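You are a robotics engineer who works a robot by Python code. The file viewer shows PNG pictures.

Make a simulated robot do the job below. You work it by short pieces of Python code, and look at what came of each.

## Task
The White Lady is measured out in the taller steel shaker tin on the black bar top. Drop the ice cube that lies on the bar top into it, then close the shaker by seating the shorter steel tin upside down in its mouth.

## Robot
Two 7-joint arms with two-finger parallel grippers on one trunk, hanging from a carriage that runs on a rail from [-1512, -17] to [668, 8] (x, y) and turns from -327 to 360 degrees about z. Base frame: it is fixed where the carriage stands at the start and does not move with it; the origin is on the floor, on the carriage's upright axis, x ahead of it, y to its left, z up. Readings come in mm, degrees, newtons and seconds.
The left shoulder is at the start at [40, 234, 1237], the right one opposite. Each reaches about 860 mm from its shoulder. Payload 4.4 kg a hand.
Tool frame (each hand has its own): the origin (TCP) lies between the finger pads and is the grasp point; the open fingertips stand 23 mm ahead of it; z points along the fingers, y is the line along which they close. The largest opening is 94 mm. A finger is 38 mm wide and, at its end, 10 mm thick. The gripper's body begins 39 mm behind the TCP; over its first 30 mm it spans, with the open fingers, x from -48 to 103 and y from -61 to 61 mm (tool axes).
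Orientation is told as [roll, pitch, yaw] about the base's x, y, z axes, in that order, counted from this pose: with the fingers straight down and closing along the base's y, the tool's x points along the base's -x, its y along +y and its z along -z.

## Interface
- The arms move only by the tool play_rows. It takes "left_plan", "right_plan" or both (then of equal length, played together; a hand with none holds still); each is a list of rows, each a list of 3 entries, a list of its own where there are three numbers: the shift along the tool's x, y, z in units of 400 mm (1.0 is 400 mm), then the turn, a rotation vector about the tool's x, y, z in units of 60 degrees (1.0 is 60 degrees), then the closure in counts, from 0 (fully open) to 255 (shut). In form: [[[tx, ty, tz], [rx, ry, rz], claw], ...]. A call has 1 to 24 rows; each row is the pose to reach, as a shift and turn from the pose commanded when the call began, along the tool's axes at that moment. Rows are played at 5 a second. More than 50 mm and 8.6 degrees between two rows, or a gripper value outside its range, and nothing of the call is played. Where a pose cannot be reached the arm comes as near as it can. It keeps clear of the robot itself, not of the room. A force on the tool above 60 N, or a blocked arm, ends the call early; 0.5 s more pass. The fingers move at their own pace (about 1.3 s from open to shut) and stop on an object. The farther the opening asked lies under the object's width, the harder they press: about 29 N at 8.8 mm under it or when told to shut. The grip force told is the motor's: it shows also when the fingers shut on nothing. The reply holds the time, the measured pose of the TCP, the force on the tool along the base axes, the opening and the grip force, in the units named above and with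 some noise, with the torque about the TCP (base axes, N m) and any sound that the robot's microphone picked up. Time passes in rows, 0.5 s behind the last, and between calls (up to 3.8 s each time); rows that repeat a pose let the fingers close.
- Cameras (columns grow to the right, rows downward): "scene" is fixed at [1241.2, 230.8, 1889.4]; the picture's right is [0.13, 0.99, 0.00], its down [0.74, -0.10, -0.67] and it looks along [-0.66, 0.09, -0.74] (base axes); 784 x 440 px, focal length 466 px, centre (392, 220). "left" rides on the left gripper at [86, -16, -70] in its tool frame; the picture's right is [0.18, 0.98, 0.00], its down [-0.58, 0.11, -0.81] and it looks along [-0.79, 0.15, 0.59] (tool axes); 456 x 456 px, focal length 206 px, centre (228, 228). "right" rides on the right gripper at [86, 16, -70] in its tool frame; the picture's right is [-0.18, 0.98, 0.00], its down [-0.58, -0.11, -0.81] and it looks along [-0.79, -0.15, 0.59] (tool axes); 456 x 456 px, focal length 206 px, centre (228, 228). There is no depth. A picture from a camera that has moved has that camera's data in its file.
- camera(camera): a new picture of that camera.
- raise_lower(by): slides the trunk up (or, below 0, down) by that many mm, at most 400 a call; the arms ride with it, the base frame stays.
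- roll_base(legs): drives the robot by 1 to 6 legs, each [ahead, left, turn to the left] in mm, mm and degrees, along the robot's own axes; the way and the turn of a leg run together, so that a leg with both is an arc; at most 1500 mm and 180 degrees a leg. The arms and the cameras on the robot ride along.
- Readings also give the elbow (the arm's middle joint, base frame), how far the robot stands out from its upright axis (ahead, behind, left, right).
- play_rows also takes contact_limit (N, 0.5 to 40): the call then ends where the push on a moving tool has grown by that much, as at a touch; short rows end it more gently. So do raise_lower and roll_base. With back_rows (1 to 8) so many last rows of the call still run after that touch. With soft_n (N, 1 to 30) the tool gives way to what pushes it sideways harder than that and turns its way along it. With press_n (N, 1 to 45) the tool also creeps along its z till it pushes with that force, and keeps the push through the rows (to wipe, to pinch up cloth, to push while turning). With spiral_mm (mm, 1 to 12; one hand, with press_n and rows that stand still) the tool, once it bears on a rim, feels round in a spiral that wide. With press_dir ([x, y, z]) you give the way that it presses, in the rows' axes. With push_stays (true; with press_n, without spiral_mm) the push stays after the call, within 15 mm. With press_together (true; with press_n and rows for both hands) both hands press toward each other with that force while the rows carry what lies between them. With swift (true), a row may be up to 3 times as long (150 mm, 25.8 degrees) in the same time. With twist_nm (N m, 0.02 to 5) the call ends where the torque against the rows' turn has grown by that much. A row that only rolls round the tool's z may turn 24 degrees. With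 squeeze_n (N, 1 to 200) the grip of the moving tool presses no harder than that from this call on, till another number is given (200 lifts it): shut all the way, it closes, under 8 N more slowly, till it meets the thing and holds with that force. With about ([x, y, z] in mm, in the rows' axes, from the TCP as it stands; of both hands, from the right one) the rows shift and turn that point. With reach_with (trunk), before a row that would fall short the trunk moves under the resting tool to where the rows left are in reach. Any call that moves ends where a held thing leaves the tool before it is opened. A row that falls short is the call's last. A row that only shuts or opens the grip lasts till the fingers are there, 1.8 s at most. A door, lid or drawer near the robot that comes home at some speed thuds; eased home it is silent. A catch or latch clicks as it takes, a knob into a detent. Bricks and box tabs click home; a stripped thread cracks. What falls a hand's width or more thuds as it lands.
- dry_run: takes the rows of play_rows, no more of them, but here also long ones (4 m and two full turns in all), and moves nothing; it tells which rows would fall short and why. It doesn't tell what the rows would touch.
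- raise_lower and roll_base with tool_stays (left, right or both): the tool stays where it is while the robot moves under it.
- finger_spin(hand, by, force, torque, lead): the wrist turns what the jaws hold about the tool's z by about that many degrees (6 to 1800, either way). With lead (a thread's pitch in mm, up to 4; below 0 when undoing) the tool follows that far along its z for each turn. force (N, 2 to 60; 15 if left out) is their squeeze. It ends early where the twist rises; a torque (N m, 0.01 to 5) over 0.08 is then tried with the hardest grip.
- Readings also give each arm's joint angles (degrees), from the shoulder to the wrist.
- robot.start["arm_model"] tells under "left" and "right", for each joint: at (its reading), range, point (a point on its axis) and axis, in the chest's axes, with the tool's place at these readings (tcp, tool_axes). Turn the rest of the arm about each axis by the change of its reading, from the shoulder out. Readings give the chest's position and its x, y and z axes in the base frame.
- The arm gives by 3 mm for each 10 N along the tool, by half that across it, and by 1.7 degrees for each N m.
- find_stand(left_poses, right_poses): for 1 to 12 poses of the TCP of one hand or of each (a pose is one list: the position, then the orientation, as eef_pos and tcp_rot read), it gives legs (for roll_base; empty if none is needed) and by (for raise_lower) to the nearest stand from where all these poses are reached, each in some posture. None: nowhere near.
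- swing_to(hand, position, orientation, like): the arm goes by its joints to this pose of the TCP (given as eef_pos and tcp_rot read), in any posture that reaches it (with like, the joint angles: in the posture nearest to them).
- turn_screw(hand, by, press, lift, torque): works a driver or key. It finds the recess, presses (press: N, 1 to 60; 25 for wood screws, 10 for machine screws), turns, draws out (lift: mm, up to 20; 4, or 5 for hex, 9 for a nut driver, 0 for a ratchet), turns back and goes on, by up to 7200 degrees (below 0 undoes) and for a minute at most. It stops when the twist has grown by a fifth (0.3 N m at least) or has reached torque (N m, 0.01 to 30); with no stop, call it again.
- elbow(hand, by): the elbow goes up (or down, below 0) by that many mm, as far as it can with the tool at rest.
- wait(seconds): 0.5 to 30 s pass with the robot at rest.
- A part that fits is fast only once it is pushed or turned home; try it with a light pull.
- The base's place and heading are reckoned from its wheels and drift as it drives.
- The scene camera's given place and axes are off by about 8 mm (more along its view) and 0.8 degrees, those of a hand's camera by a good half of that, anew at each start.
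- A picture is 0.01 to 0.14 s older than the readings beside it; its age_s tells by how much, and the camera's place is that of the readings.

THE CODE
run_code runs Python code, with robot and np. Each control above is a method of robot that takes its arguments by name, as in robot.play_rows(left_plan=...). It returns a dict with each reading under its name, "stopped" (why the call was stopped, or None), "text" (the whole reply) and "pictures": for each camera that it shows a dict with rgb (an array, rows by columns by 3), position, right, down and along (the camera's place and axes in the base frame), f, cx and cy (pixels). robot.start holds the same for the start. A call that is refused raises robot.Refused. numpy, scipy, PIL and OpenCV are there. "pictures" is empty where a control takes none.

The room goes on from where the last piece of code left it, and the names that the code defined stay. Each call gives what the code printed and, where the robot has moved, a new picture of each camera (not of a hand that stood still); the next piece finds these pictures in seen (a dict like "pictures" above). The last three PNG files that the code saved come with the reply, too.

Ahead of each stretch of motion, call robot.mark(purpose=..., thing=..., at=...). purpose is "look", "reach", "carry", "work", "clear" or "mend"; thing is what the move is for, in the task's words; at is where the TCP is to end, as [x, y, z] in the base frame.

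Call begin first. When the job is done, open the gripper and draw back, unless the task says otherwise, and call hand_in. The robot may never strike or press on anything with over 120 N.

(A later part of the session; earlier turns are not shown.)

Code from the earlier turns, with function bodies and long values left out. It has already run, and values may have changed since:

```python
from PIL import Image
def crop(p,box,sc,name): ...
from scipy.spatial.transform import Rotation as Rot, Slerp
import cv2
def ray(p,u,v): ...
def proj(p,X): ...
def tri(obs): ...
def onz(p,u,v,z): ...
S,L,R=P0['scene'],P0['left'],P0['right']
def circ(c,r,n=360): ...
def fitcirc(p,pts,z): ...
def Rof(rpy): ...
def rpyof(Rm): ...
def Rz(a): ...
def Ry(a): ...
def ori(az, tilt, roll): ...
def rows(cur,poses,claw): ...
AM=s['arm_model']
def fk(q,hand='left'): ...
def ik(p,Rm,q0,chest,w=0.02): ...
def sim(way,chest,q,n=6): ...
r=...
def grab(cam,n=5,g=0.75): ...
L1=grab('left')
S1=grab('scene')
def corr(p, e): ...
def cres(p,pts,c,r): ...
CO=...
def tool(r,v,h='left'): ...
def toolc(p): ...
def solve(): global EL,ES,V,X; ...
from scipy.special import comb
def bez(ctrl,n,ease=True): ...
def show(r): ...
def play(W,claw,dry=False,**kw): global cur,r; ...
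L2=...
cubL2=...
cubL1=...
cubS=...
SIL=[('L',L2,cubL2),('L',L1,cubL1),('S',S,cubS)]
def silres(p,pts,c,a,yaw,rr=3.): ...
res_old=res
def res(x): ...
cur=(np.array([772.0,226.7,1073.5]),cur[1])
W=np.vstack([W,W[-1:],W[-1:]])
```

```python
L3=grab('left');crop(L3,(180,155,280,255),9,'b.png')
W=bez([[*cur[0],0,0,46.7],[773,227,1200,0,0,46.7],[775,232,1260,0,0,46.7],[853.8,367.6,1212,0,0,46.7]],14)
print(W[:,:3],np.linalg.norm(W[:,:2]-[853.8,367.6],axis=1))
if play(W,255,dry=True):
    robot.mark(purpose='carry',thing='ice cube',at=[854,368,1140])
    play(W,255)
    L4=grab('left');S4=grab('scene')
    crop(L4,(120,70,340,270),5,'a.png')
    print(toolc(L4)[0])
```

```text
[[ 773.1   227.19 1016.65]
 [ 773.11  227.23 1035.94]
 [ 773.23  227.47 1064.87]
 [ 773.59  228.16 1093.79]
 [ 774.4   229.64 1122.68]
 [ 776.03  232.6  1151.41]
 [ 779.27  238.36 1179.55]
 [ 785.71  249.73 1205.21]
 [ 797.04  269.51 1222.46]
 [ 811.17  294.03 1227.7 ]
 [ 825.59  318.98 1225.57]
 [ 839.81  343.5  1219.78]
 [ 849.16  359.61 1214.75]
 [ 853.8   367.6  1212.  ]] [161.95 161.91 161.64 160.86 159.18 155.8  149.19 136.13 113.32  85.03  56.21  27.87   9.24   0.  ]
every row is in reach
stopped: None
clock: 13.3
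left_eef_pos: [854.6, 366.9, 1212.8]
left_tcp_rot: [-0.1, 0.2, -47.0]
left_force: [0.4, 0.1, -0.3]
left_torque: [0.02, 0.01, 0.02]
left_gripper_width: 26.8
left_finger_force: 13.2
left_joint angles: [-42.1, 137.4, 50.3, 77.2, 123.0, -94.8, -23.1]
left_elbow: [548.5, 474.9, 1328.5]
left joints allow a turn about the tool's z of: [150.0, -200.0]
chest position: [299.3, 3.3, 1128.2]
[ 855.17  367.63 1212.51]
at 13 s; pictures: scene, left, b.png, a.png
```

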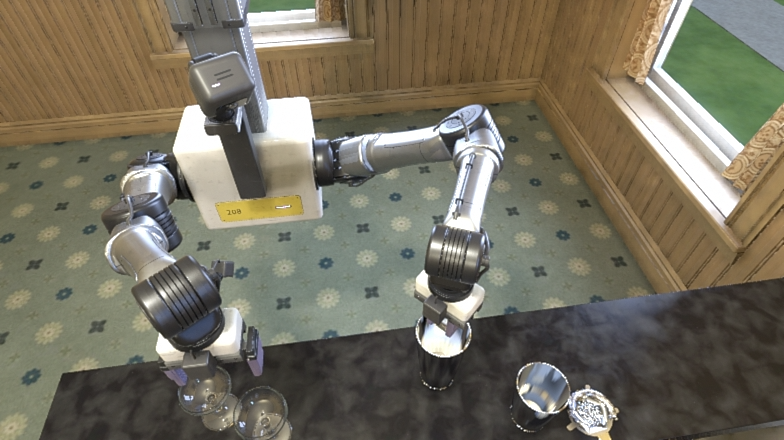

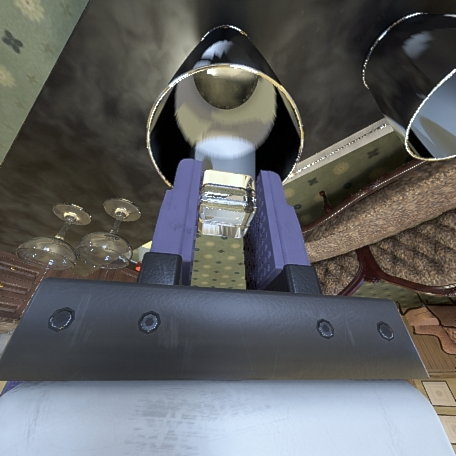

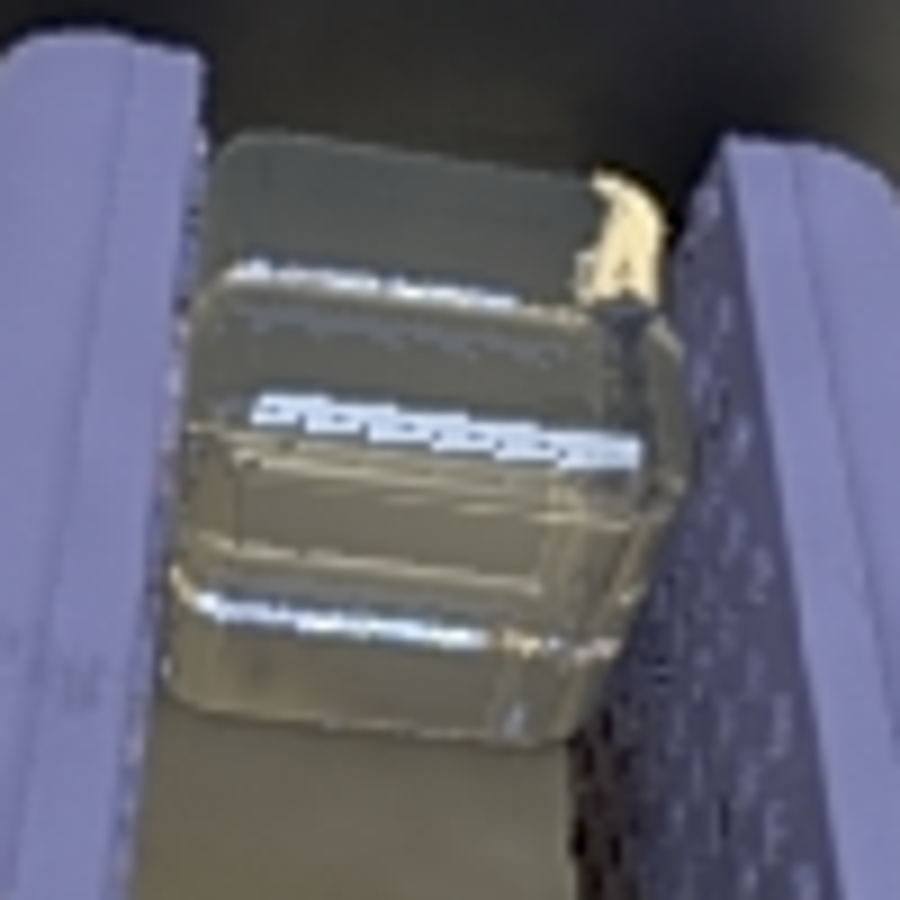

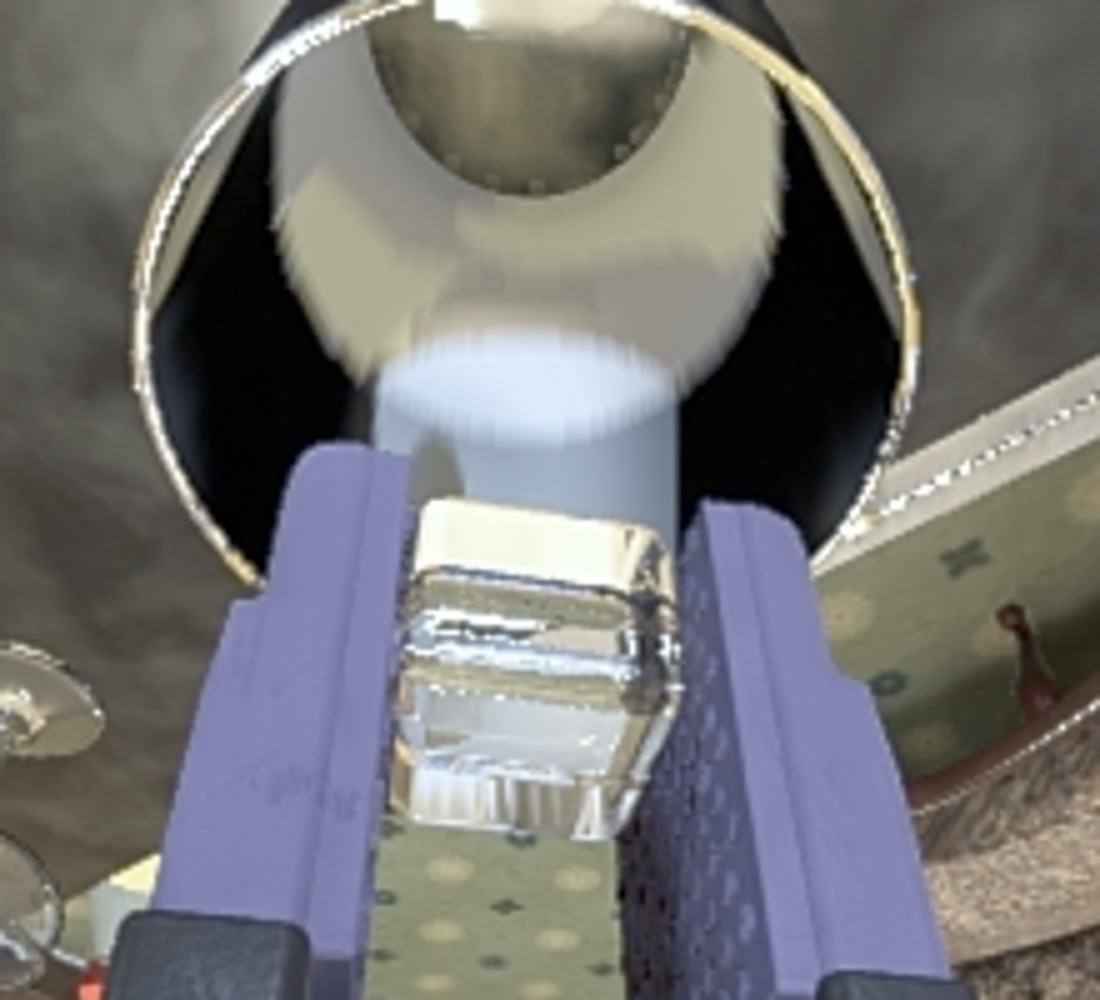

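```python
tallL4=np.array([(395,3),(320,33),(255,75),(200,145),(165,210),(143,290),(141,370),(160,450),(200,530),(245,575),(840,543),(885,460),(905,395),(910,320),(895,245),(860,165),(805,90),(740,40),(670,8)])/5+[120,70]
CO.append(('L',L4,tallL4,'t'))
cubL3=np.array([(260,133),(420,152),(590,175),(690,440),(635,610),(560,740),(370,730),(210,712),(163,670),(172,470),(190,320)])/9+[180,155]
SIL.append(('L',L3,cubL3[[0,1,2,5,6,7]]))
x0=X.copy();solve();print(X[25:])
def overlay(p,E,circs,box,sc,name):
    im=np.array(Image.fromarray(p['rgb']).crop(box).resize(((box[2]-box[0])*sc,(box[3]-box[1])*sc),Image.BICUBIC))
    for c in circs:
        Pp=circ(*c,n=48) if isinstance(c,tuple) else c
        q=corr(p,E)
        Pp=Pp[(Pp-q['position'])@q['along']>5]
        for u,v in (proj(q,Pp)-box[:2])*sc: cv2.circle(im,(int(u),int(v)),2,(255,0,0),-1)
    Image.fromarray(im).save(name)
def allc(): return [([V['tx'],V['ty'],V['tz']],V['tr']),([V['tx'],V['ty'],V['zt']+3],V['tb']),([V['sx'],V['sy'],V['sz']],V['sr']),([V['sx'],V['sy'],V['zt']+3],V['sb'])]
overlay(L4,EL,allc(),(130,0,456,210),4,'a.png')
```

```text
{'zt': (977.7, 1.0), 'tx': (854.8, 0.5), 'ty': (367.4, 0.4), 'tz': (1156.3, 0.8), 'tr': (47.0, 0.2), 'tb': (30.6, 0.8), 'sx': (957.1, 1.1), 'sy': (521.4, 0.8), 'sz': (1110.6, 1.3), 'sr': (43.5, 0.3), 'sb': (30.0, 1.0), 'cx': (774.1, 0.7), 'cy': (226.7, 0.6)}
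EL [ 0.76 -4.54 14.23  0.16  0.17  0.23] [0.42 0.44 0.64 0.08 0.08 0.15] ES [-3.26  1.14  3.5   0.35 -0.01  0.57] rms 0.5898129983946319
[25.81 43.49]
at 13 s; pictures: a.png
```

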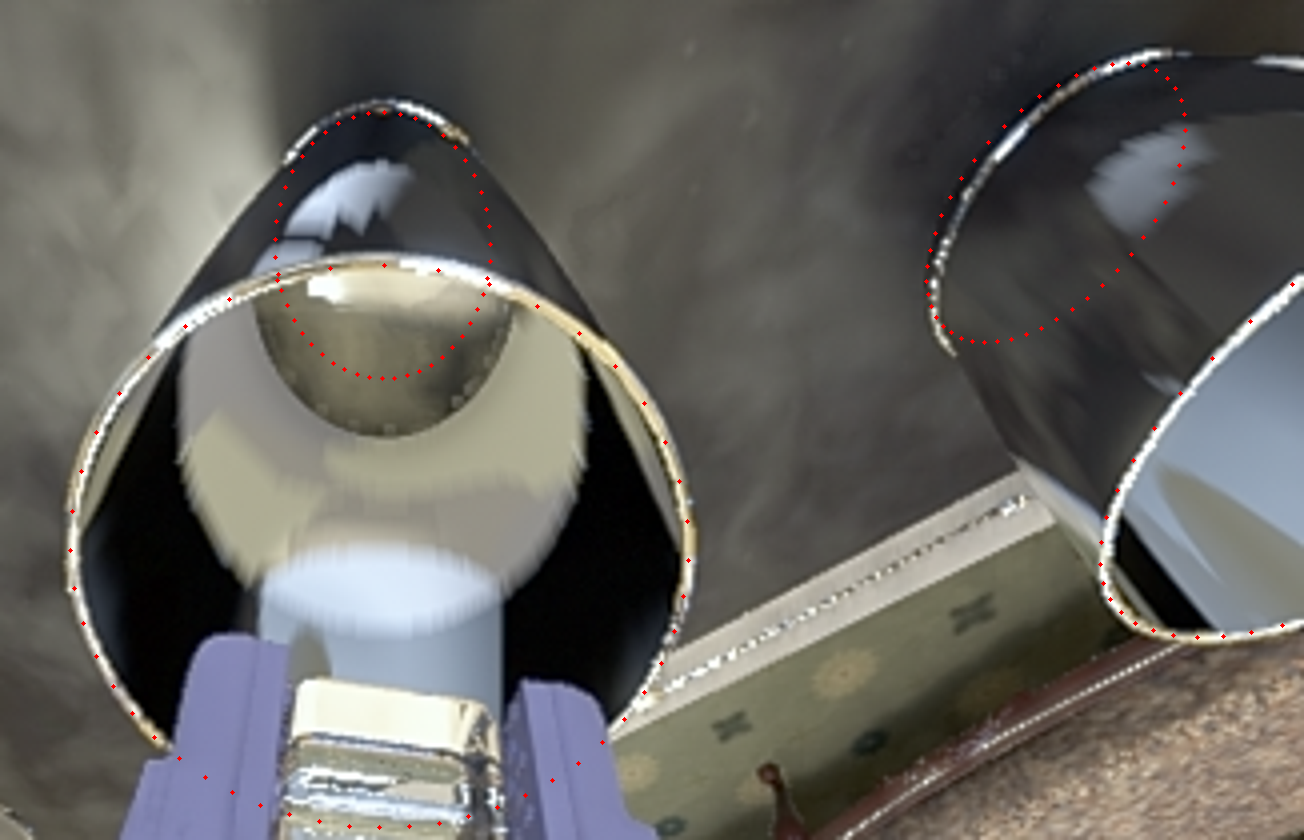

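```python
cur=(np.array([854.6,367.4,1212.5]),cur[1])
robot.mark(purpose='carry',thing='ice cube',at=[855,367,1142])
W=bez([[*cur[0],0,0,46.7],[854.8,367.4,1142,0,0,46.7]],6)
W=np.vstack([W,W[-1:],W[-1:]])
play(W,[255]*6+[255,153])
L5=grab('left')
if not r['stopped'] and r['left_gripper_width']>33:
    robot.mark(purpose='clear',thing='ice cube',at=[855,367,1225])
    play(bez([[*cur[0],0,0,46.7],[854.8,367.4,1225,0,0,46.7]],6),[153,153,153,153,120,90])
    L6=grab('left');crop(L6,(150,10,310,190),6,'a.png')
Image.fromarray(L5['rgb']).save('b.png')
```

```text
stopped: None
clock: 15.3
left_eef_pos: [855.0, 367.4, 1142.8]
left_tcp_rot: [-0.1, 0.2, -47.0]
left_force: [-0.2, -0.6, 0.3]
left_mean force: [-0.24, -0.22, -0.09]
left_torque: [0.0, -0.01, -0.03]
left_gripper_width: 37.7
left_finger_force: 0.1
left_joint angles: [-46.2, 133.7, 49.4, 84.8, 119.0, -87.5, -19.7]
left_elbow: [553.1, 494.1, 1302.6]
left joints allow a turn about the tool's z of: [150.0, -200.0]
chest position: [299.3, 3.4, 1127.5]
stopped: None
clock: 17.3
left_eef_pos: [854.8, 367.7, 1224.5]
left_tcp_rot: [-0.1, 0.1, -46.9]
left_force: [0.7, 0.2, -0.3]
left_torque: [0.01, -0.01, -0.01]
left_gripper_width: 60.5
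left_finger_force: 0.1
left_joint angles: [-41.7, 137.7, 51.1, 75.9, 123.1, -96.4, -23.5]
left_elbow: [548.1, 473.1, 1333.3]
left joints allow a turn about the tool's z of: [150.0, -200.0]
chest position: [299.3, 3.3, 1127.5]
at 17 s; pictures: scene, left, a.png, b.png
```

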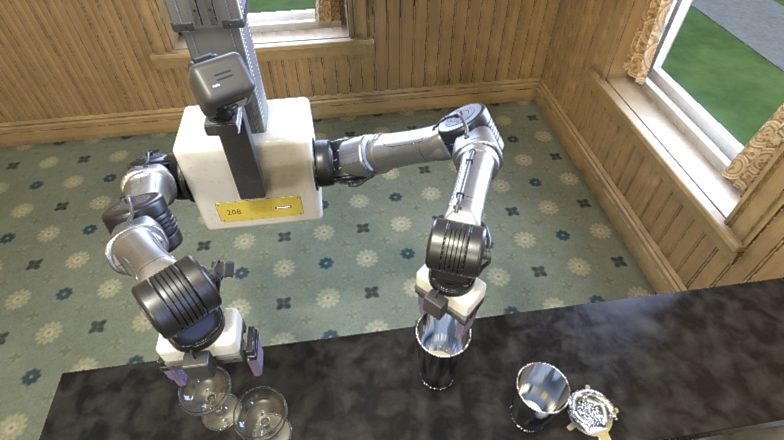

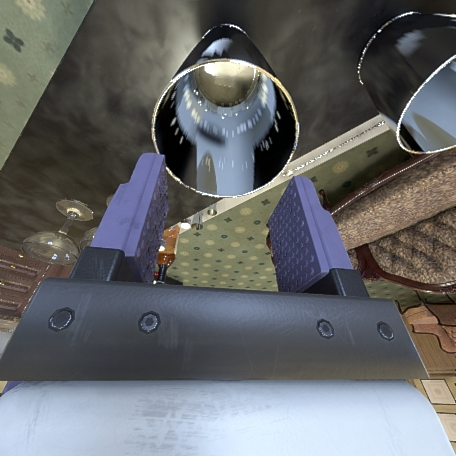

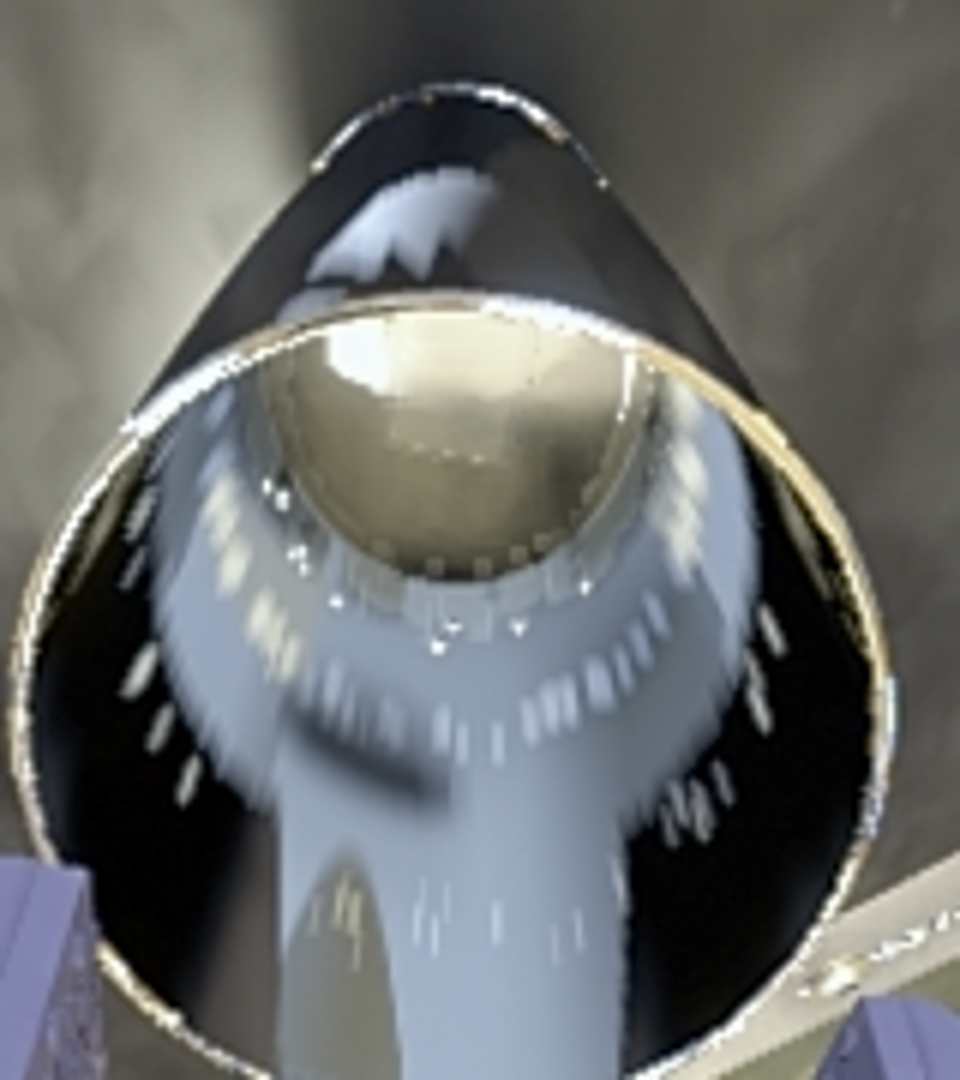

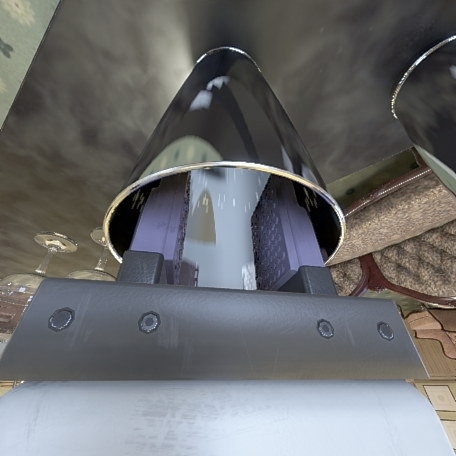

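```python
from scipy.ndimage import map_coordinates
def ridge(p,E,Pp,w=4,th=40):
    C=proj(corr(p,E),Pp);g=p['raw'].mean(2);out=[];n=len(C)
    for i in range(n):
        t=C[(i+1)%n]-C[i-1];t/=np.linalg.norm(t);nn=np.array([-t[1],t[0]])
        sx=np.linspace(-w,w,8*w+1);Q=C[i]+np.outer(sx,nn)
        if Q.min()<1 or Q[:,0].max()>g.shape[1]-1 or Q[:,1].max()>g.shape[0]-1: continue
        v=map_coordinates(g,[Q[:,1]-.5,Q[:,0]-.5],order=1);b=max(v[:3].mean(),v[-3:].mean())
        if v.max()-b<th: continue
        k=np.clip(v-(b+.25*(v.max()-b)),0,.35*(v.max()-b));out.append(C[i]+nn*(k@sx)/k.sum())
    return np.array(out)
cs=allc()
for p,j,g,w in [(L6,0,'t',4),(L6,2,'s',4),(L4,2,'s',4)]:
    pts=ridge(p,EL,circ(*cs[j],n=40),w);e=cres(corr(p,EL),pts,*cs[j]);print(g,len(pts),np.round(e,1))
    CO.append(('L',p,pts[np.abs(e)<2],g))
x0=X.copy();solve()
def boxpts(x,y,z,n=5): return np.array(np.meshgrid(np.linspace(*x,n),np.linspace(*y,n),np.linspace(*z,n))).reshape(3,-1).T
HP=np.vstack([boxpts((-19,19),(47,61),(-39,23)),boxpts((-19,19),(-61,-47),(-39,23)),boxpts((-30,30),(-61,61),(-100,-39)),boxpts((-48,-30),(-18,18),(-80,-39)),boxpts((30,103),(-36,10),(-95,-50)),boxpts((-48,48),(-48,48),(-205,-115))])
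def clr(w):
    Pp=np.array(w[:3])+HP@ori(*w[3:6]).T;out=[]
    for k in 'ts':
        top=V[k+'z'];rad=np.interp(Pp[:,2],[V['zt'],top],[32,V[k+'r']+1])
        dr=np.hypot(Pp[:,0]-V[k+'x'],Pp[:,1]-V[k+'y'])-rad;dz=Pp[:,2]-top
        out.append(np.where((dr>0)&(dz>0),np.hypot(dr,dz),np.maximum(dr,dz)).min())
    return out+[Pp[:,2].min()-V['zt']]
for az in (-25,-15):
  for azm in (0,15,30,45):
    d=np.array([np.cos(np.radians(az)),np.sin(np.radians(az))])
    g=np.array([V['sx'],V['sy']])-8*d; pg=g-90*d; sg=np.array([V['tx'],V['ty']])-8*d
    W=bez([[*cur[0],0,0,46.7],[865,500,1270,azm/2,35,100],[865,590,1200,azm,80,160],[*pg,1055,az,90,180]],16,False)
    rest=[[*g,1050,az,90,180],[*g,1150,az,90,180],[900,480,1260,az,90,90],[*sg,1260,az,90,0],[*sg,1185,az,90,0],[*(sg-90*d),1200,az,90,0]]
    print(az,azm,np.min([clr(w) for w in W],0),end=' ');play(list(W)+rest,0,dry=True)
```

```text
t 28 [ 0.1  1.6 -0.4 -0.5  0.1  1.   1.6  2.9  2.2  2.6  2.5  1.3  0.8  0.5 -0.3 -0.8 -1.2 -1.5 -1.9 -2.8 -2.3 -2.7 -2.7 -2.7 -2.7 -2.8 -1.6  0.2]
s 16 [-0.  -0.4 -0.9 -1.5 -2.  -2.2 -2.4 -2.8 -2.9 -2.9 -2.8 -2.2 -1.9 -1.8 -1.3 -1.2]
s 15 [-0.8 -1.  -1.4 -1.5 -1.6 -1.3 -1.4 -0.9 -0.7 -0.5 -0.   0.1  0.3  0.2  0.6]
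{'zt': (977.6, 1.0), 'tx': (854.8, 0.5), 'ty': (367.8, 0.4), 'tz': (1156.5, 0.7), 'tr': (46.8, 0.2), 'tb': (30.4, 0.8), 'sx': (956.8, 1.0), 'sy': (521.7, 0.7), 'sz': (1111.2, 1.1), 'sr': (43.2, 0.2), 'sb': (29.8, 1.0), 'cx': (774.3, 0.7), 'cy': (226.8, 0.6)}
EL [ 0.84 -4.6  14.28  0.11  0.18  0.2 ] [0.41 0.43 0.62 0.07 0.08 0.14] ES [-1.29  0.47  4.41  0.29 -0.13  0.51] rms 0.8181369450327163
-25 0 [41.15 36.91 29.37] left hand would fall short: row 14, 15, 16, 17, 18, 19 (row 14: joint 1, 7 at its end (1 is at the shoulder); short by 18.0 mm and 7.0 degrees; another posture of the arm reaches the last pose; with reach_with the robot looks for a place from which the rows are in reach)
-25 15 [39.74 31.94 29.37] left hand would fall short: row 15, 16, 17, 18, 19 (row 15: joint 1, 7 at its end (1 is at the shoulder); short by 29.0 mm and 11.0 degrees; another posture of the arm reaches the last pose; with reach_with the robot looks for a place from which the rows are in reach)
-25 30 [38.44 27.84 29.37] every row is in reach
-25 45 [37.31 21.12 29.37] left hand would fall short: row 15, 20 (row 15: joint 1 at its end (1 is at the shoulder); short by 16.0 mm and 8.0 degrees; another posture of the arm reaches the last pose; with reach_with the robot looks for a place from which the rows are in reach)
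-15 0 [41.02 36.03 29.37] left hand would fall short: row 15 (row 15: joint 7 at its end (1 is at the shoulder); short by 4.0 mm and 1.0 degrees; another posture of the arm reaches the last pose; with reach_with the robot looks for a place from which the rows are in reach)
-15 15 [39.71 30.91 29.37] left hand would fall short: row 15 (row 15: the arm can't take that pose from this posture; short by 4.0 mm and 1.0 degrees; another posture of the arm reaches the last pose; with reach_with the robot looks for a place from which the rows are in reach)
-15 30 [38.58 26.79 29.37] every row is in reach
-15 45 [37.67 21.73 29.37] every row is in reach
at 17 s; pictures: scene
```

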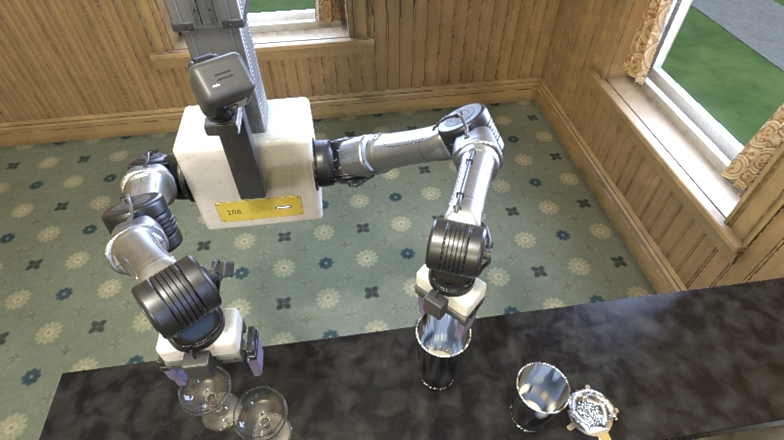

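```python
print(toolc(L6)[0],rpyof(toolc(L6)[1]),toolc(L4)[0],rpyof(toolc(L4)[1]))
az=-18;azm=32
d=np.array([np.cos(np.radians(az)),np.sin(np.radians(az))])
g=np.array([V['sx'],V['sy']])-8*d; pg=g-92*d; sg=np.array([V['tx'],V['ty']])-8*d
ctrl=[[*cur[0],0,0,46.7],[858,500,1270,azm/2,35,100],[855,590,1200,azm,80,160],[*pg,1056,az,90,180]]
def bez2(ctrl,n,ramp=2.):
    C=np.array(ctrl,float);m=len(C)-1;u=np.linspace(0,1,300)
    B=np.stack([comb(m,i)*u**i*(1-u)**(m-i) for i in range(m+1)],1)@C
    Rs=Rot.from_matrix([ori(*b[3:6]) for b in B]);da=np.degrees((Rs[:-1].inv()*Rs[1:]).magnitude())
    ds=np.sqrt((np.diff(B[:,:3],axis=0)**2).sum(1)/45**2+(da/8.6)**2);sL=np.r_[0,np.cumsum(ds)];sL/=sL[-1]
    w=np.minimum(1,np.minimum(np.arange(1,n+1),np.arange(n,0,-1))/ramp);t=np.cumsum(w)/w.sum()
    return np.stack([np.interp(t,sL,B[:,j]) for j in range(6)],1)
def steps(W):
    Rs=Rot.from_matrix([cur[1]]+[ori(*b[3:6]) for b in W])
    return np.linalg.norm(np.diff(np.vstack([cur[0],W[:,:3]]),axis=0),axis=1).max(),np.degrees((Rs[:-1].inv()*Rs[1:]).magnitude()).max()
W=bez2(ctrl,24);print(steps(W),np.min([clr(w) for w in W],0))
ok=play(W,0,dry=True)
if ok and steps(W)[1]<8.55:
    robot.mark(purpose='reach',thing='shorter steel tin',at=[*np.round(g).tolist(),1050])
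    play(W,np.maximum(0,90-15*np.arange(1,25)))
    L7=grab('left');S7=grab('scene')
    overlay(L7,EL,allc(),(0,0,456,456),2,'a.png')
```

```text
[ 853.2   370.01 1224.39] [ -0.12   0.19 -46.98] [ 855.17  367.63 1212.51] [ -0.06   0.12 -47.04]
(np.float64(18.43398119934741), np.float64(7.422705880769463)) [39.35 30.58 30.37]
left hand would fall short: row 22 (row 22: the arm can't take that pose from this posture; short by 7.0 mm and 3.0 degrees; another posture of the arm reaches the last pose; with reach_with the robot looks for a place from which the rows are in reach)
at 17 s; pictures: scene
```

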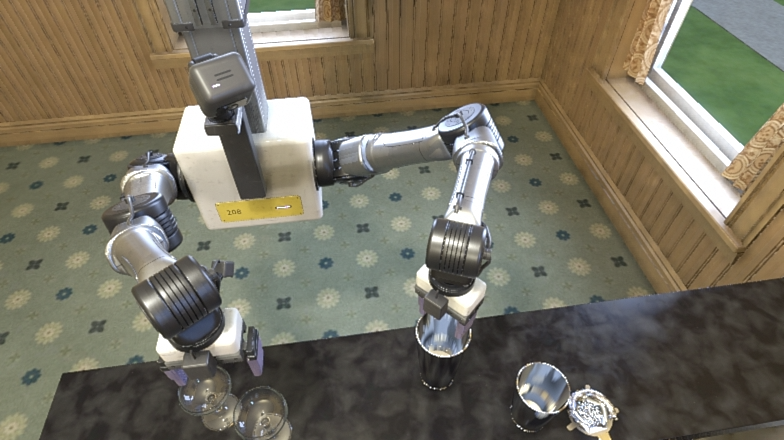

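```python
qn=np.array(r['left_joint angles']);chest=np.array(r['chest position'])
q=qn.copy()
for w in W:
    q,e=ik(w[:3],ori(*w[3:]),q,chest);print(np.round(w),np.round(q),round(e,1))
for az_ in (-20,-10,0):
    d_=np.array([np.cos(np.radians(az_)),np.sin(np.radians(az_))]);g_=np.array([V['sx'],V['sy']])-8*d_;pg_=g_-92*d_
    for like in ([-45,120,20,95,70,30,-130],[-45,120,20,95,-80,-30,30]):
        qq,e=ik(np.r_[pg_,1056],ori(az_,90,180),np.array(like,float),chest)
        q2,e2=ik(np.r_[g_,1050],ori(az_,90,180),qq,chest)
        print(az_,np.round(qq),np.round(q2),round(e+e2,1))
    for azm_ in (25,35,45,55):
        ctrl=[[*cur[0],0,0,46.7],[858,500,1270,azm_/2,35,100],[855,590,1200,azm_,85,160],[*pg_,1056,az_,90,180]]
        W_=bez2(ctrl,23);print('  ',azm_,np.round(steps(W_),1),np.min([clr(w) for w in W_],0),end=' ');play(list(W_)+[[*g_,1050,az_,90,180]],0,dry=True)
```

```text
[ 855.  376. 1228.    1.    2.   50.] [-41. 136.  51.  77. 121. -95. -26.] 0.0
[ 855.  393. 1232.    3.    7.   57.] [-40. 134.  52.  78. 118. -92. -32.] 0.0
[ 856.  410. 1236.    5.   12.   65.] [-39. 131.  52.  80. 114. -89. -37.] 0.0
[ 856.  425. 1238.    7.   17.   72.] [-37. 128.  53.  82. 110. -86. -42.] 0.0
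[ 856.  440. 1239.    9.   22.   79.] [-36. 126.  53.  84. 106. -83. -47.] 0.0
[ 856.  454. 1238.   11.   26.   86.] [-35. 123.  52.  87. 102. -80. -52.] 0.0
[ 856.  468. 1237.   12.   31.   92.] [-34. 120.  52.  89.  97. -77. -57.] 0.0
[ 857.  480. 1234.   13.   36.   99.] [-34. 118.  52.  91.  93. -74. -62.] 0.0
[ 857.  492. 1230.   14.   40.  106.] [-33. 115.  51.  94.  88. -71. -66.] 0.0
[ 857.  503. 1225.   15.   45.  112.] [-33. 113.  50.  96.  83. -68. -71.] 0.0
[ 857.  513. 1220.   16.   49.  118.] [-32. 110.  50.  98.  77. -64. -75.] 0.0
[ 857.  522. 1213.   16.   53.  125.] [-32. 108.  49. 100.  72. -61. -79.] 0.0
[ 857.  530. 1205.   16.   58.  131.] [-32. 105.  48. 102.  67. -57. -83.] 0.0
[ 857.  538. 1196.   15.   62.  136.] [-33. 103.  47. 103.  61. -54. -88.] 0.0
[ 857.  544. 1186.   14.   66.  142.] [-33. 100.  46. 105.  56. -49. -92.] 0.0
[ 858.  550. 1175.   13.   70.  148.] [-34.  98.  45. 105.  51. -44. -96.] 0.0
[ 858.  555. 1163.   11.   73.  153.] [-35.  96.  44. 106.  46. -39. -99.] 0.0
[ 858.  558. 1149.    8.   77.  158.] [ -36.   94.   43.  106.   41.  -33. -102.] 0.0
[ 859.  560. 1134.    5.   80.  163.] [ -38.   92.   42.  105.   35.  -25. -104.] 0.0
[ 859.  561. 1118.    1.   83.  168.] [ -40.   91.   41.  104.   28.  -17. -103.] 0.0
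[ 860.  560. 1101.   -4.   85.  172.] [-44.  91.  41. 102.  11.  -9. -92.] 0.0
[ 861.  558. 1083.   -9.   88.  176.] [-55.  91.  48.  99. -72.  -5. -14.] 0.3
[ 861.  555. 1065.  -15.   89.  179.] [ -46.   93.   33.   96. -119.  -13.   31.] 0.1
[ 862.  553. 1056.  -18.   90.  180.] [ -46.   95.   31.   94. -124.  -19.   35.] 0.0
-20 [ -35.   99.   15.   92.   59.   25. -145.] [ -59.  116.   29.   80.   79.   33. -152.] 0.0
-20 [ -30.  112.   -4.   92. -100.  -39.   25.] [-52. 125.  11.  80. -88. -43.  26.] 0.0
   25 [20.8  7.8] [39.93 32.92 30.37] left hand would fall short: row 21 (row 21: the arm can't take that pose from this posture; short by 14.0 mm and 5.0 degrees; another posture of the arm reaches the last pose; with reach_with the robot looks for a place from which the rows are in reach)
   35 [18.9  7.8] [38.79 29.88 30.37] left hand would fall short: row 21 (row 21: the arm can't take that pose from this posture; short by 13.0 mm and 6.0 degrees; another posture of the arm reaches the last pose; with reach_with the robot looks for a place from which the rows are in reach)
   45 [19.9  7.9] [37.6  26.4  30.37] left hand would fall short: row 21 (row 21: the arm can't take that pose from this posture; short by 6.0 mm and 3.0 degrees; another posture of the arm reaches the last pose; with reach_with the robot looks for a place from which the rows are in reach)
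   55 [21.1  7.9] [36.4  22.3  30.37] left hand would fall short: row 21 (row 21: the arm can't take that pose from this posture; short by 5.0 mm and 2.0 degrees; another posture of the arm reaches the last pose; with reach_with the robot looks for a place from which the rows are in reach)
-10 [ -66.   92.   54.   99.   81.   12. -172.] [ -50.  126.    9.   86.  112.   41. -172.] 15.3
-10 [-26. 114.  -7. 101. -73. -37.   0.] [-50. 126.   8.  86. -67. -42.   9.] 0.0
   25 [23.   7.6] [39.38 32.37 30.37] every row is in reach
   35 [20.6  7.6] [38.69 28.36 30.37] every row is in reach
   45 [19.3  7.6] [38.04 25.72 30.37] every row is in reach
   55 [20.4  7.7] [36.78 21.8  30.37] every row is in reach
0 [   5.   66.    4.  109.   23.  -22. -136.] [  32.   59.  -18.   91.   29.  -20. -148.] 0.0
0 [-31. 126. -12. 109. -48. -52. -11.] [-48. 134.   1.  91. -45. -48.  -2.] 0.0
   25 [25.3  7.4] [39.05 30.45 30.37] every row is in reach
   35 [23.   7.4] [38.18 26.83 30.37] every row is in reach
   45 [20.7  7.4] [37.42 23.39 30.37] every row is in reach
   55 [19.7  7.4] [36.85 21.   30.37] every row is in reach
at 17 s; pictures: scene
```

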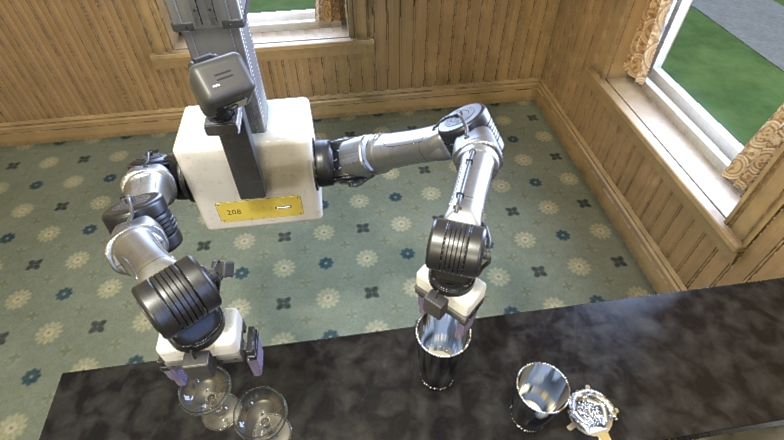

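```python
az=-3;azm=30
d=np.array([np.cos(np.radians(az)),np.sin(np.radians(az))])
g=np.array([V['sx'],V['sy']])-8*d; pg=g-88*d; sg=np.array([V['tx'],V['ty']])-8*d
ctrl=[[*cur[0],0,0,46.7],[858,500,1270,azm/2,35,100],[853,570,1200,azm,85,160],[*pg,1054,az,90,180]]
rest=[[*g,1050,az,90,180],[*g,1150,az,90,180],[900,480,1260,az,90,90],[*sg,1260,az,90,0],[*sg,1185,az,90,0],[*(sg-90*d),1200,az,90,0]]
ok0=play(list(bez2(ctrl,18))+rest,0,dry=True)
W=bez2(ctrl,22);print(steps(W),np.min([clr(w) for w in W],0))
ok=play(W,0,dry=True)
if ok0 and ok and steps(W)[1]<8.55 and np.min([clr(w) for w in W])>20:
    robot.mark(purpose='reach',thing='shorter steel tin',at=[*np.round(g).tolist(),1050])
    play(W,np.maximum(0,90-15*np.arange(1,23)))
    L7=grab('left');S7=grab('scene')
    overlay(L7,EL,allc(),(0,0,456,456),2,'a.png');print(toolc(L7)[0],cur[0])
```

```text
every row is in reach
(np.float64(24.13342691054083), np.float64(7.800833886259857)) [38.21 29.77 28.37]
every row is in reach
stopped: None
clock: 22.3
left_eef_pos: [859.6, 527.5, 1052.9]
left_tcp_rot: [16.1, 89.6, -167.1]
left_force: [-0.3, -0.1, -0.5]
left_torque: [0.03, -0.01, 0.02]
left_gripper_width: 93.7
left_finger_force: 0.1
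left_joint angles: [-52.4, 94.1, 38.3, 106.0, -41.5, -21.1, -47.8]
left_elbow: [390.2, 610.5, 1137.5]
left joints allow a turn about the tool's z of: [180.0, -220.0]
chest position: [298.6, 3.8, 1126.7]
[ 861.77  527.58 1053.18] [ 860.96  526.69 1054.  ]
at 22 s; pictures: scene, left, a.png
```

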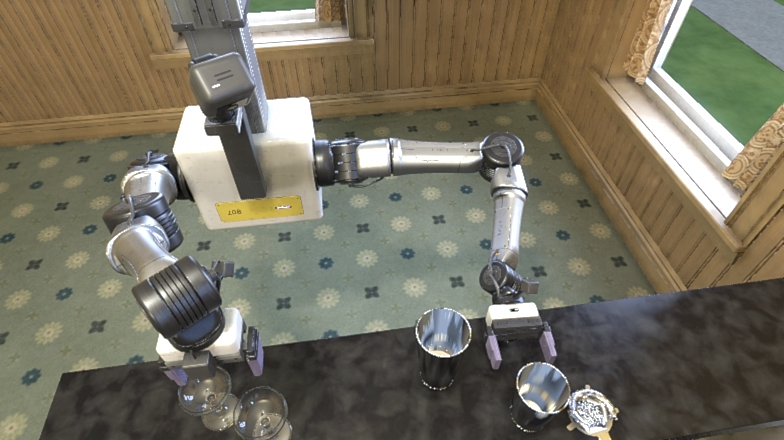

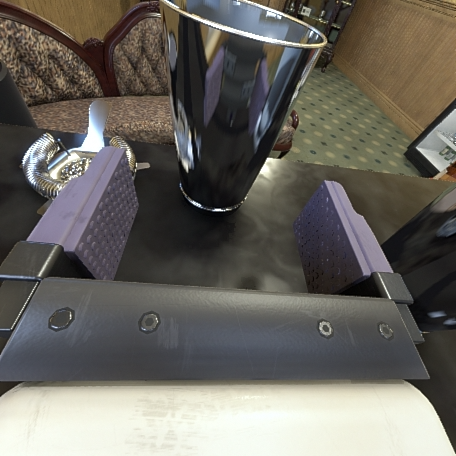

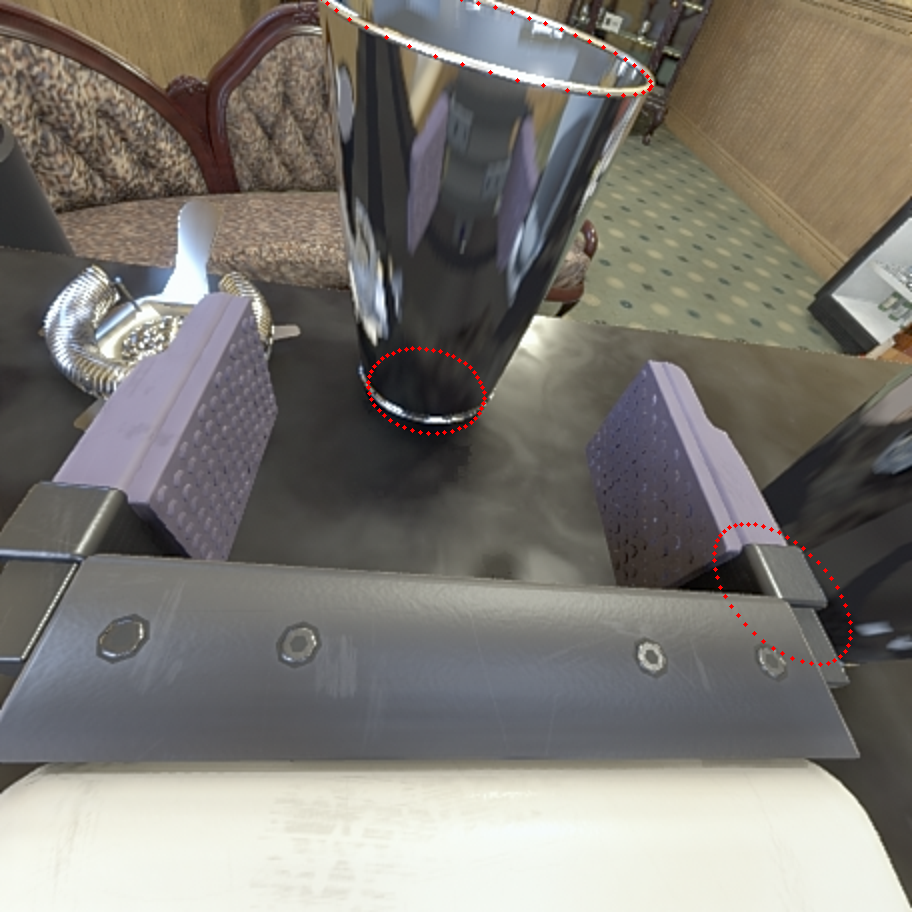

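```python
crop(S7,(465,235,585,385),7,'a.png')
crop(L7,(150,0,340,230),5,'b.png')
q7=np.array(r['left_joint angles']);chest=np.array(r['chest position'])
def links(q,hand='left'):
    m=AM[hand];T=np.eye(4);out=[]
    for i in range(7):
        a=np.array(m['axis'][i]);a/=np.linalg.norm(a);p=np.array(m['point'][i])
        Ri=Rot.from_rotvec(a*np.radians(q[i]-m['at'][i])).as_matrix()
        Ti=np.eye(4);Ti[:3,:3]=Ri;Ti[:3,3]=p-Ri@p;T=T@Ti;out.append((T[:3,:3]@p+T[:3,3]+chest,T[:3,:3]@a))
    return out
for p_,a in links(q7): print(p_,a,proj(corr(S7,ES),p_))
qg,e=ik(np.r_[g,1046],ori(az,90,180),q7,chest);print(qg,e)
for p_,a in links(qg)[3:]: print(p_,a)
crop(S1,(120,230,280,400),6,'c.png')
for p_,a in links(r['right_joint angles'],'right')[3:]: print(p_,a,proj(corr(S7,ES),p_))
```

```text
[ 338.6  165.2 1126.7] [ 0. -1.  0.] [318.36 162.53]
[ 338.6  238.1 1126.7] [ 0.61 -0.   -0.79] [347.68 159.7 ]
[ 344.97  350.21 1131.57] [-0.06 -1.   -0.04] [392.47 155.53]
[ 390.02  610.31 1135.35] [-0.24  0.06 -0.97] [498.86 155.96]
[ 495.48  606.83 1108.75] [-0.92  0.32  0.25] [508.58 193.32]
[ 698.09  536.5  1053.96] [ 0.03  0.67 -0.74] [501.16 280.17]
[ 753.01  533.52 1053.61] [-1.    0.05  0.01] [507.54 302.11]
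[-66.   110.85  44.12  89.72 -51.62 -25.92 -26.69] 0.011503774570131166
[ 488.    580.42 1168.66] [-0.33  0.26 -0.91]
[ 590.55  584.36 1132.5 ] [-0.89  0.24  0.39]
[ 787.05  530.53 1045.97] [ 0.05  0.89 -0.45]
[ 841.98  527.67 1045.97] [-1.    0.05  0.  ]
[ 660.23 -123.87 1289.18] [-0.4  -0.18  0.9 ] [143.03 228.79]
[ 753.85  -94.48 1336.11] [0.73 0.53 0.43] [137.16 252.48]
[ 916.14   22.92 1430.35] [-0.59  0.81  0.  ] [177.46 300.17]
[ 916.06   22.98 1375.35] [-0.  0. -1.] [193.07 324.35]
at 22 s; pictures: a.png, b.png, c.png
```

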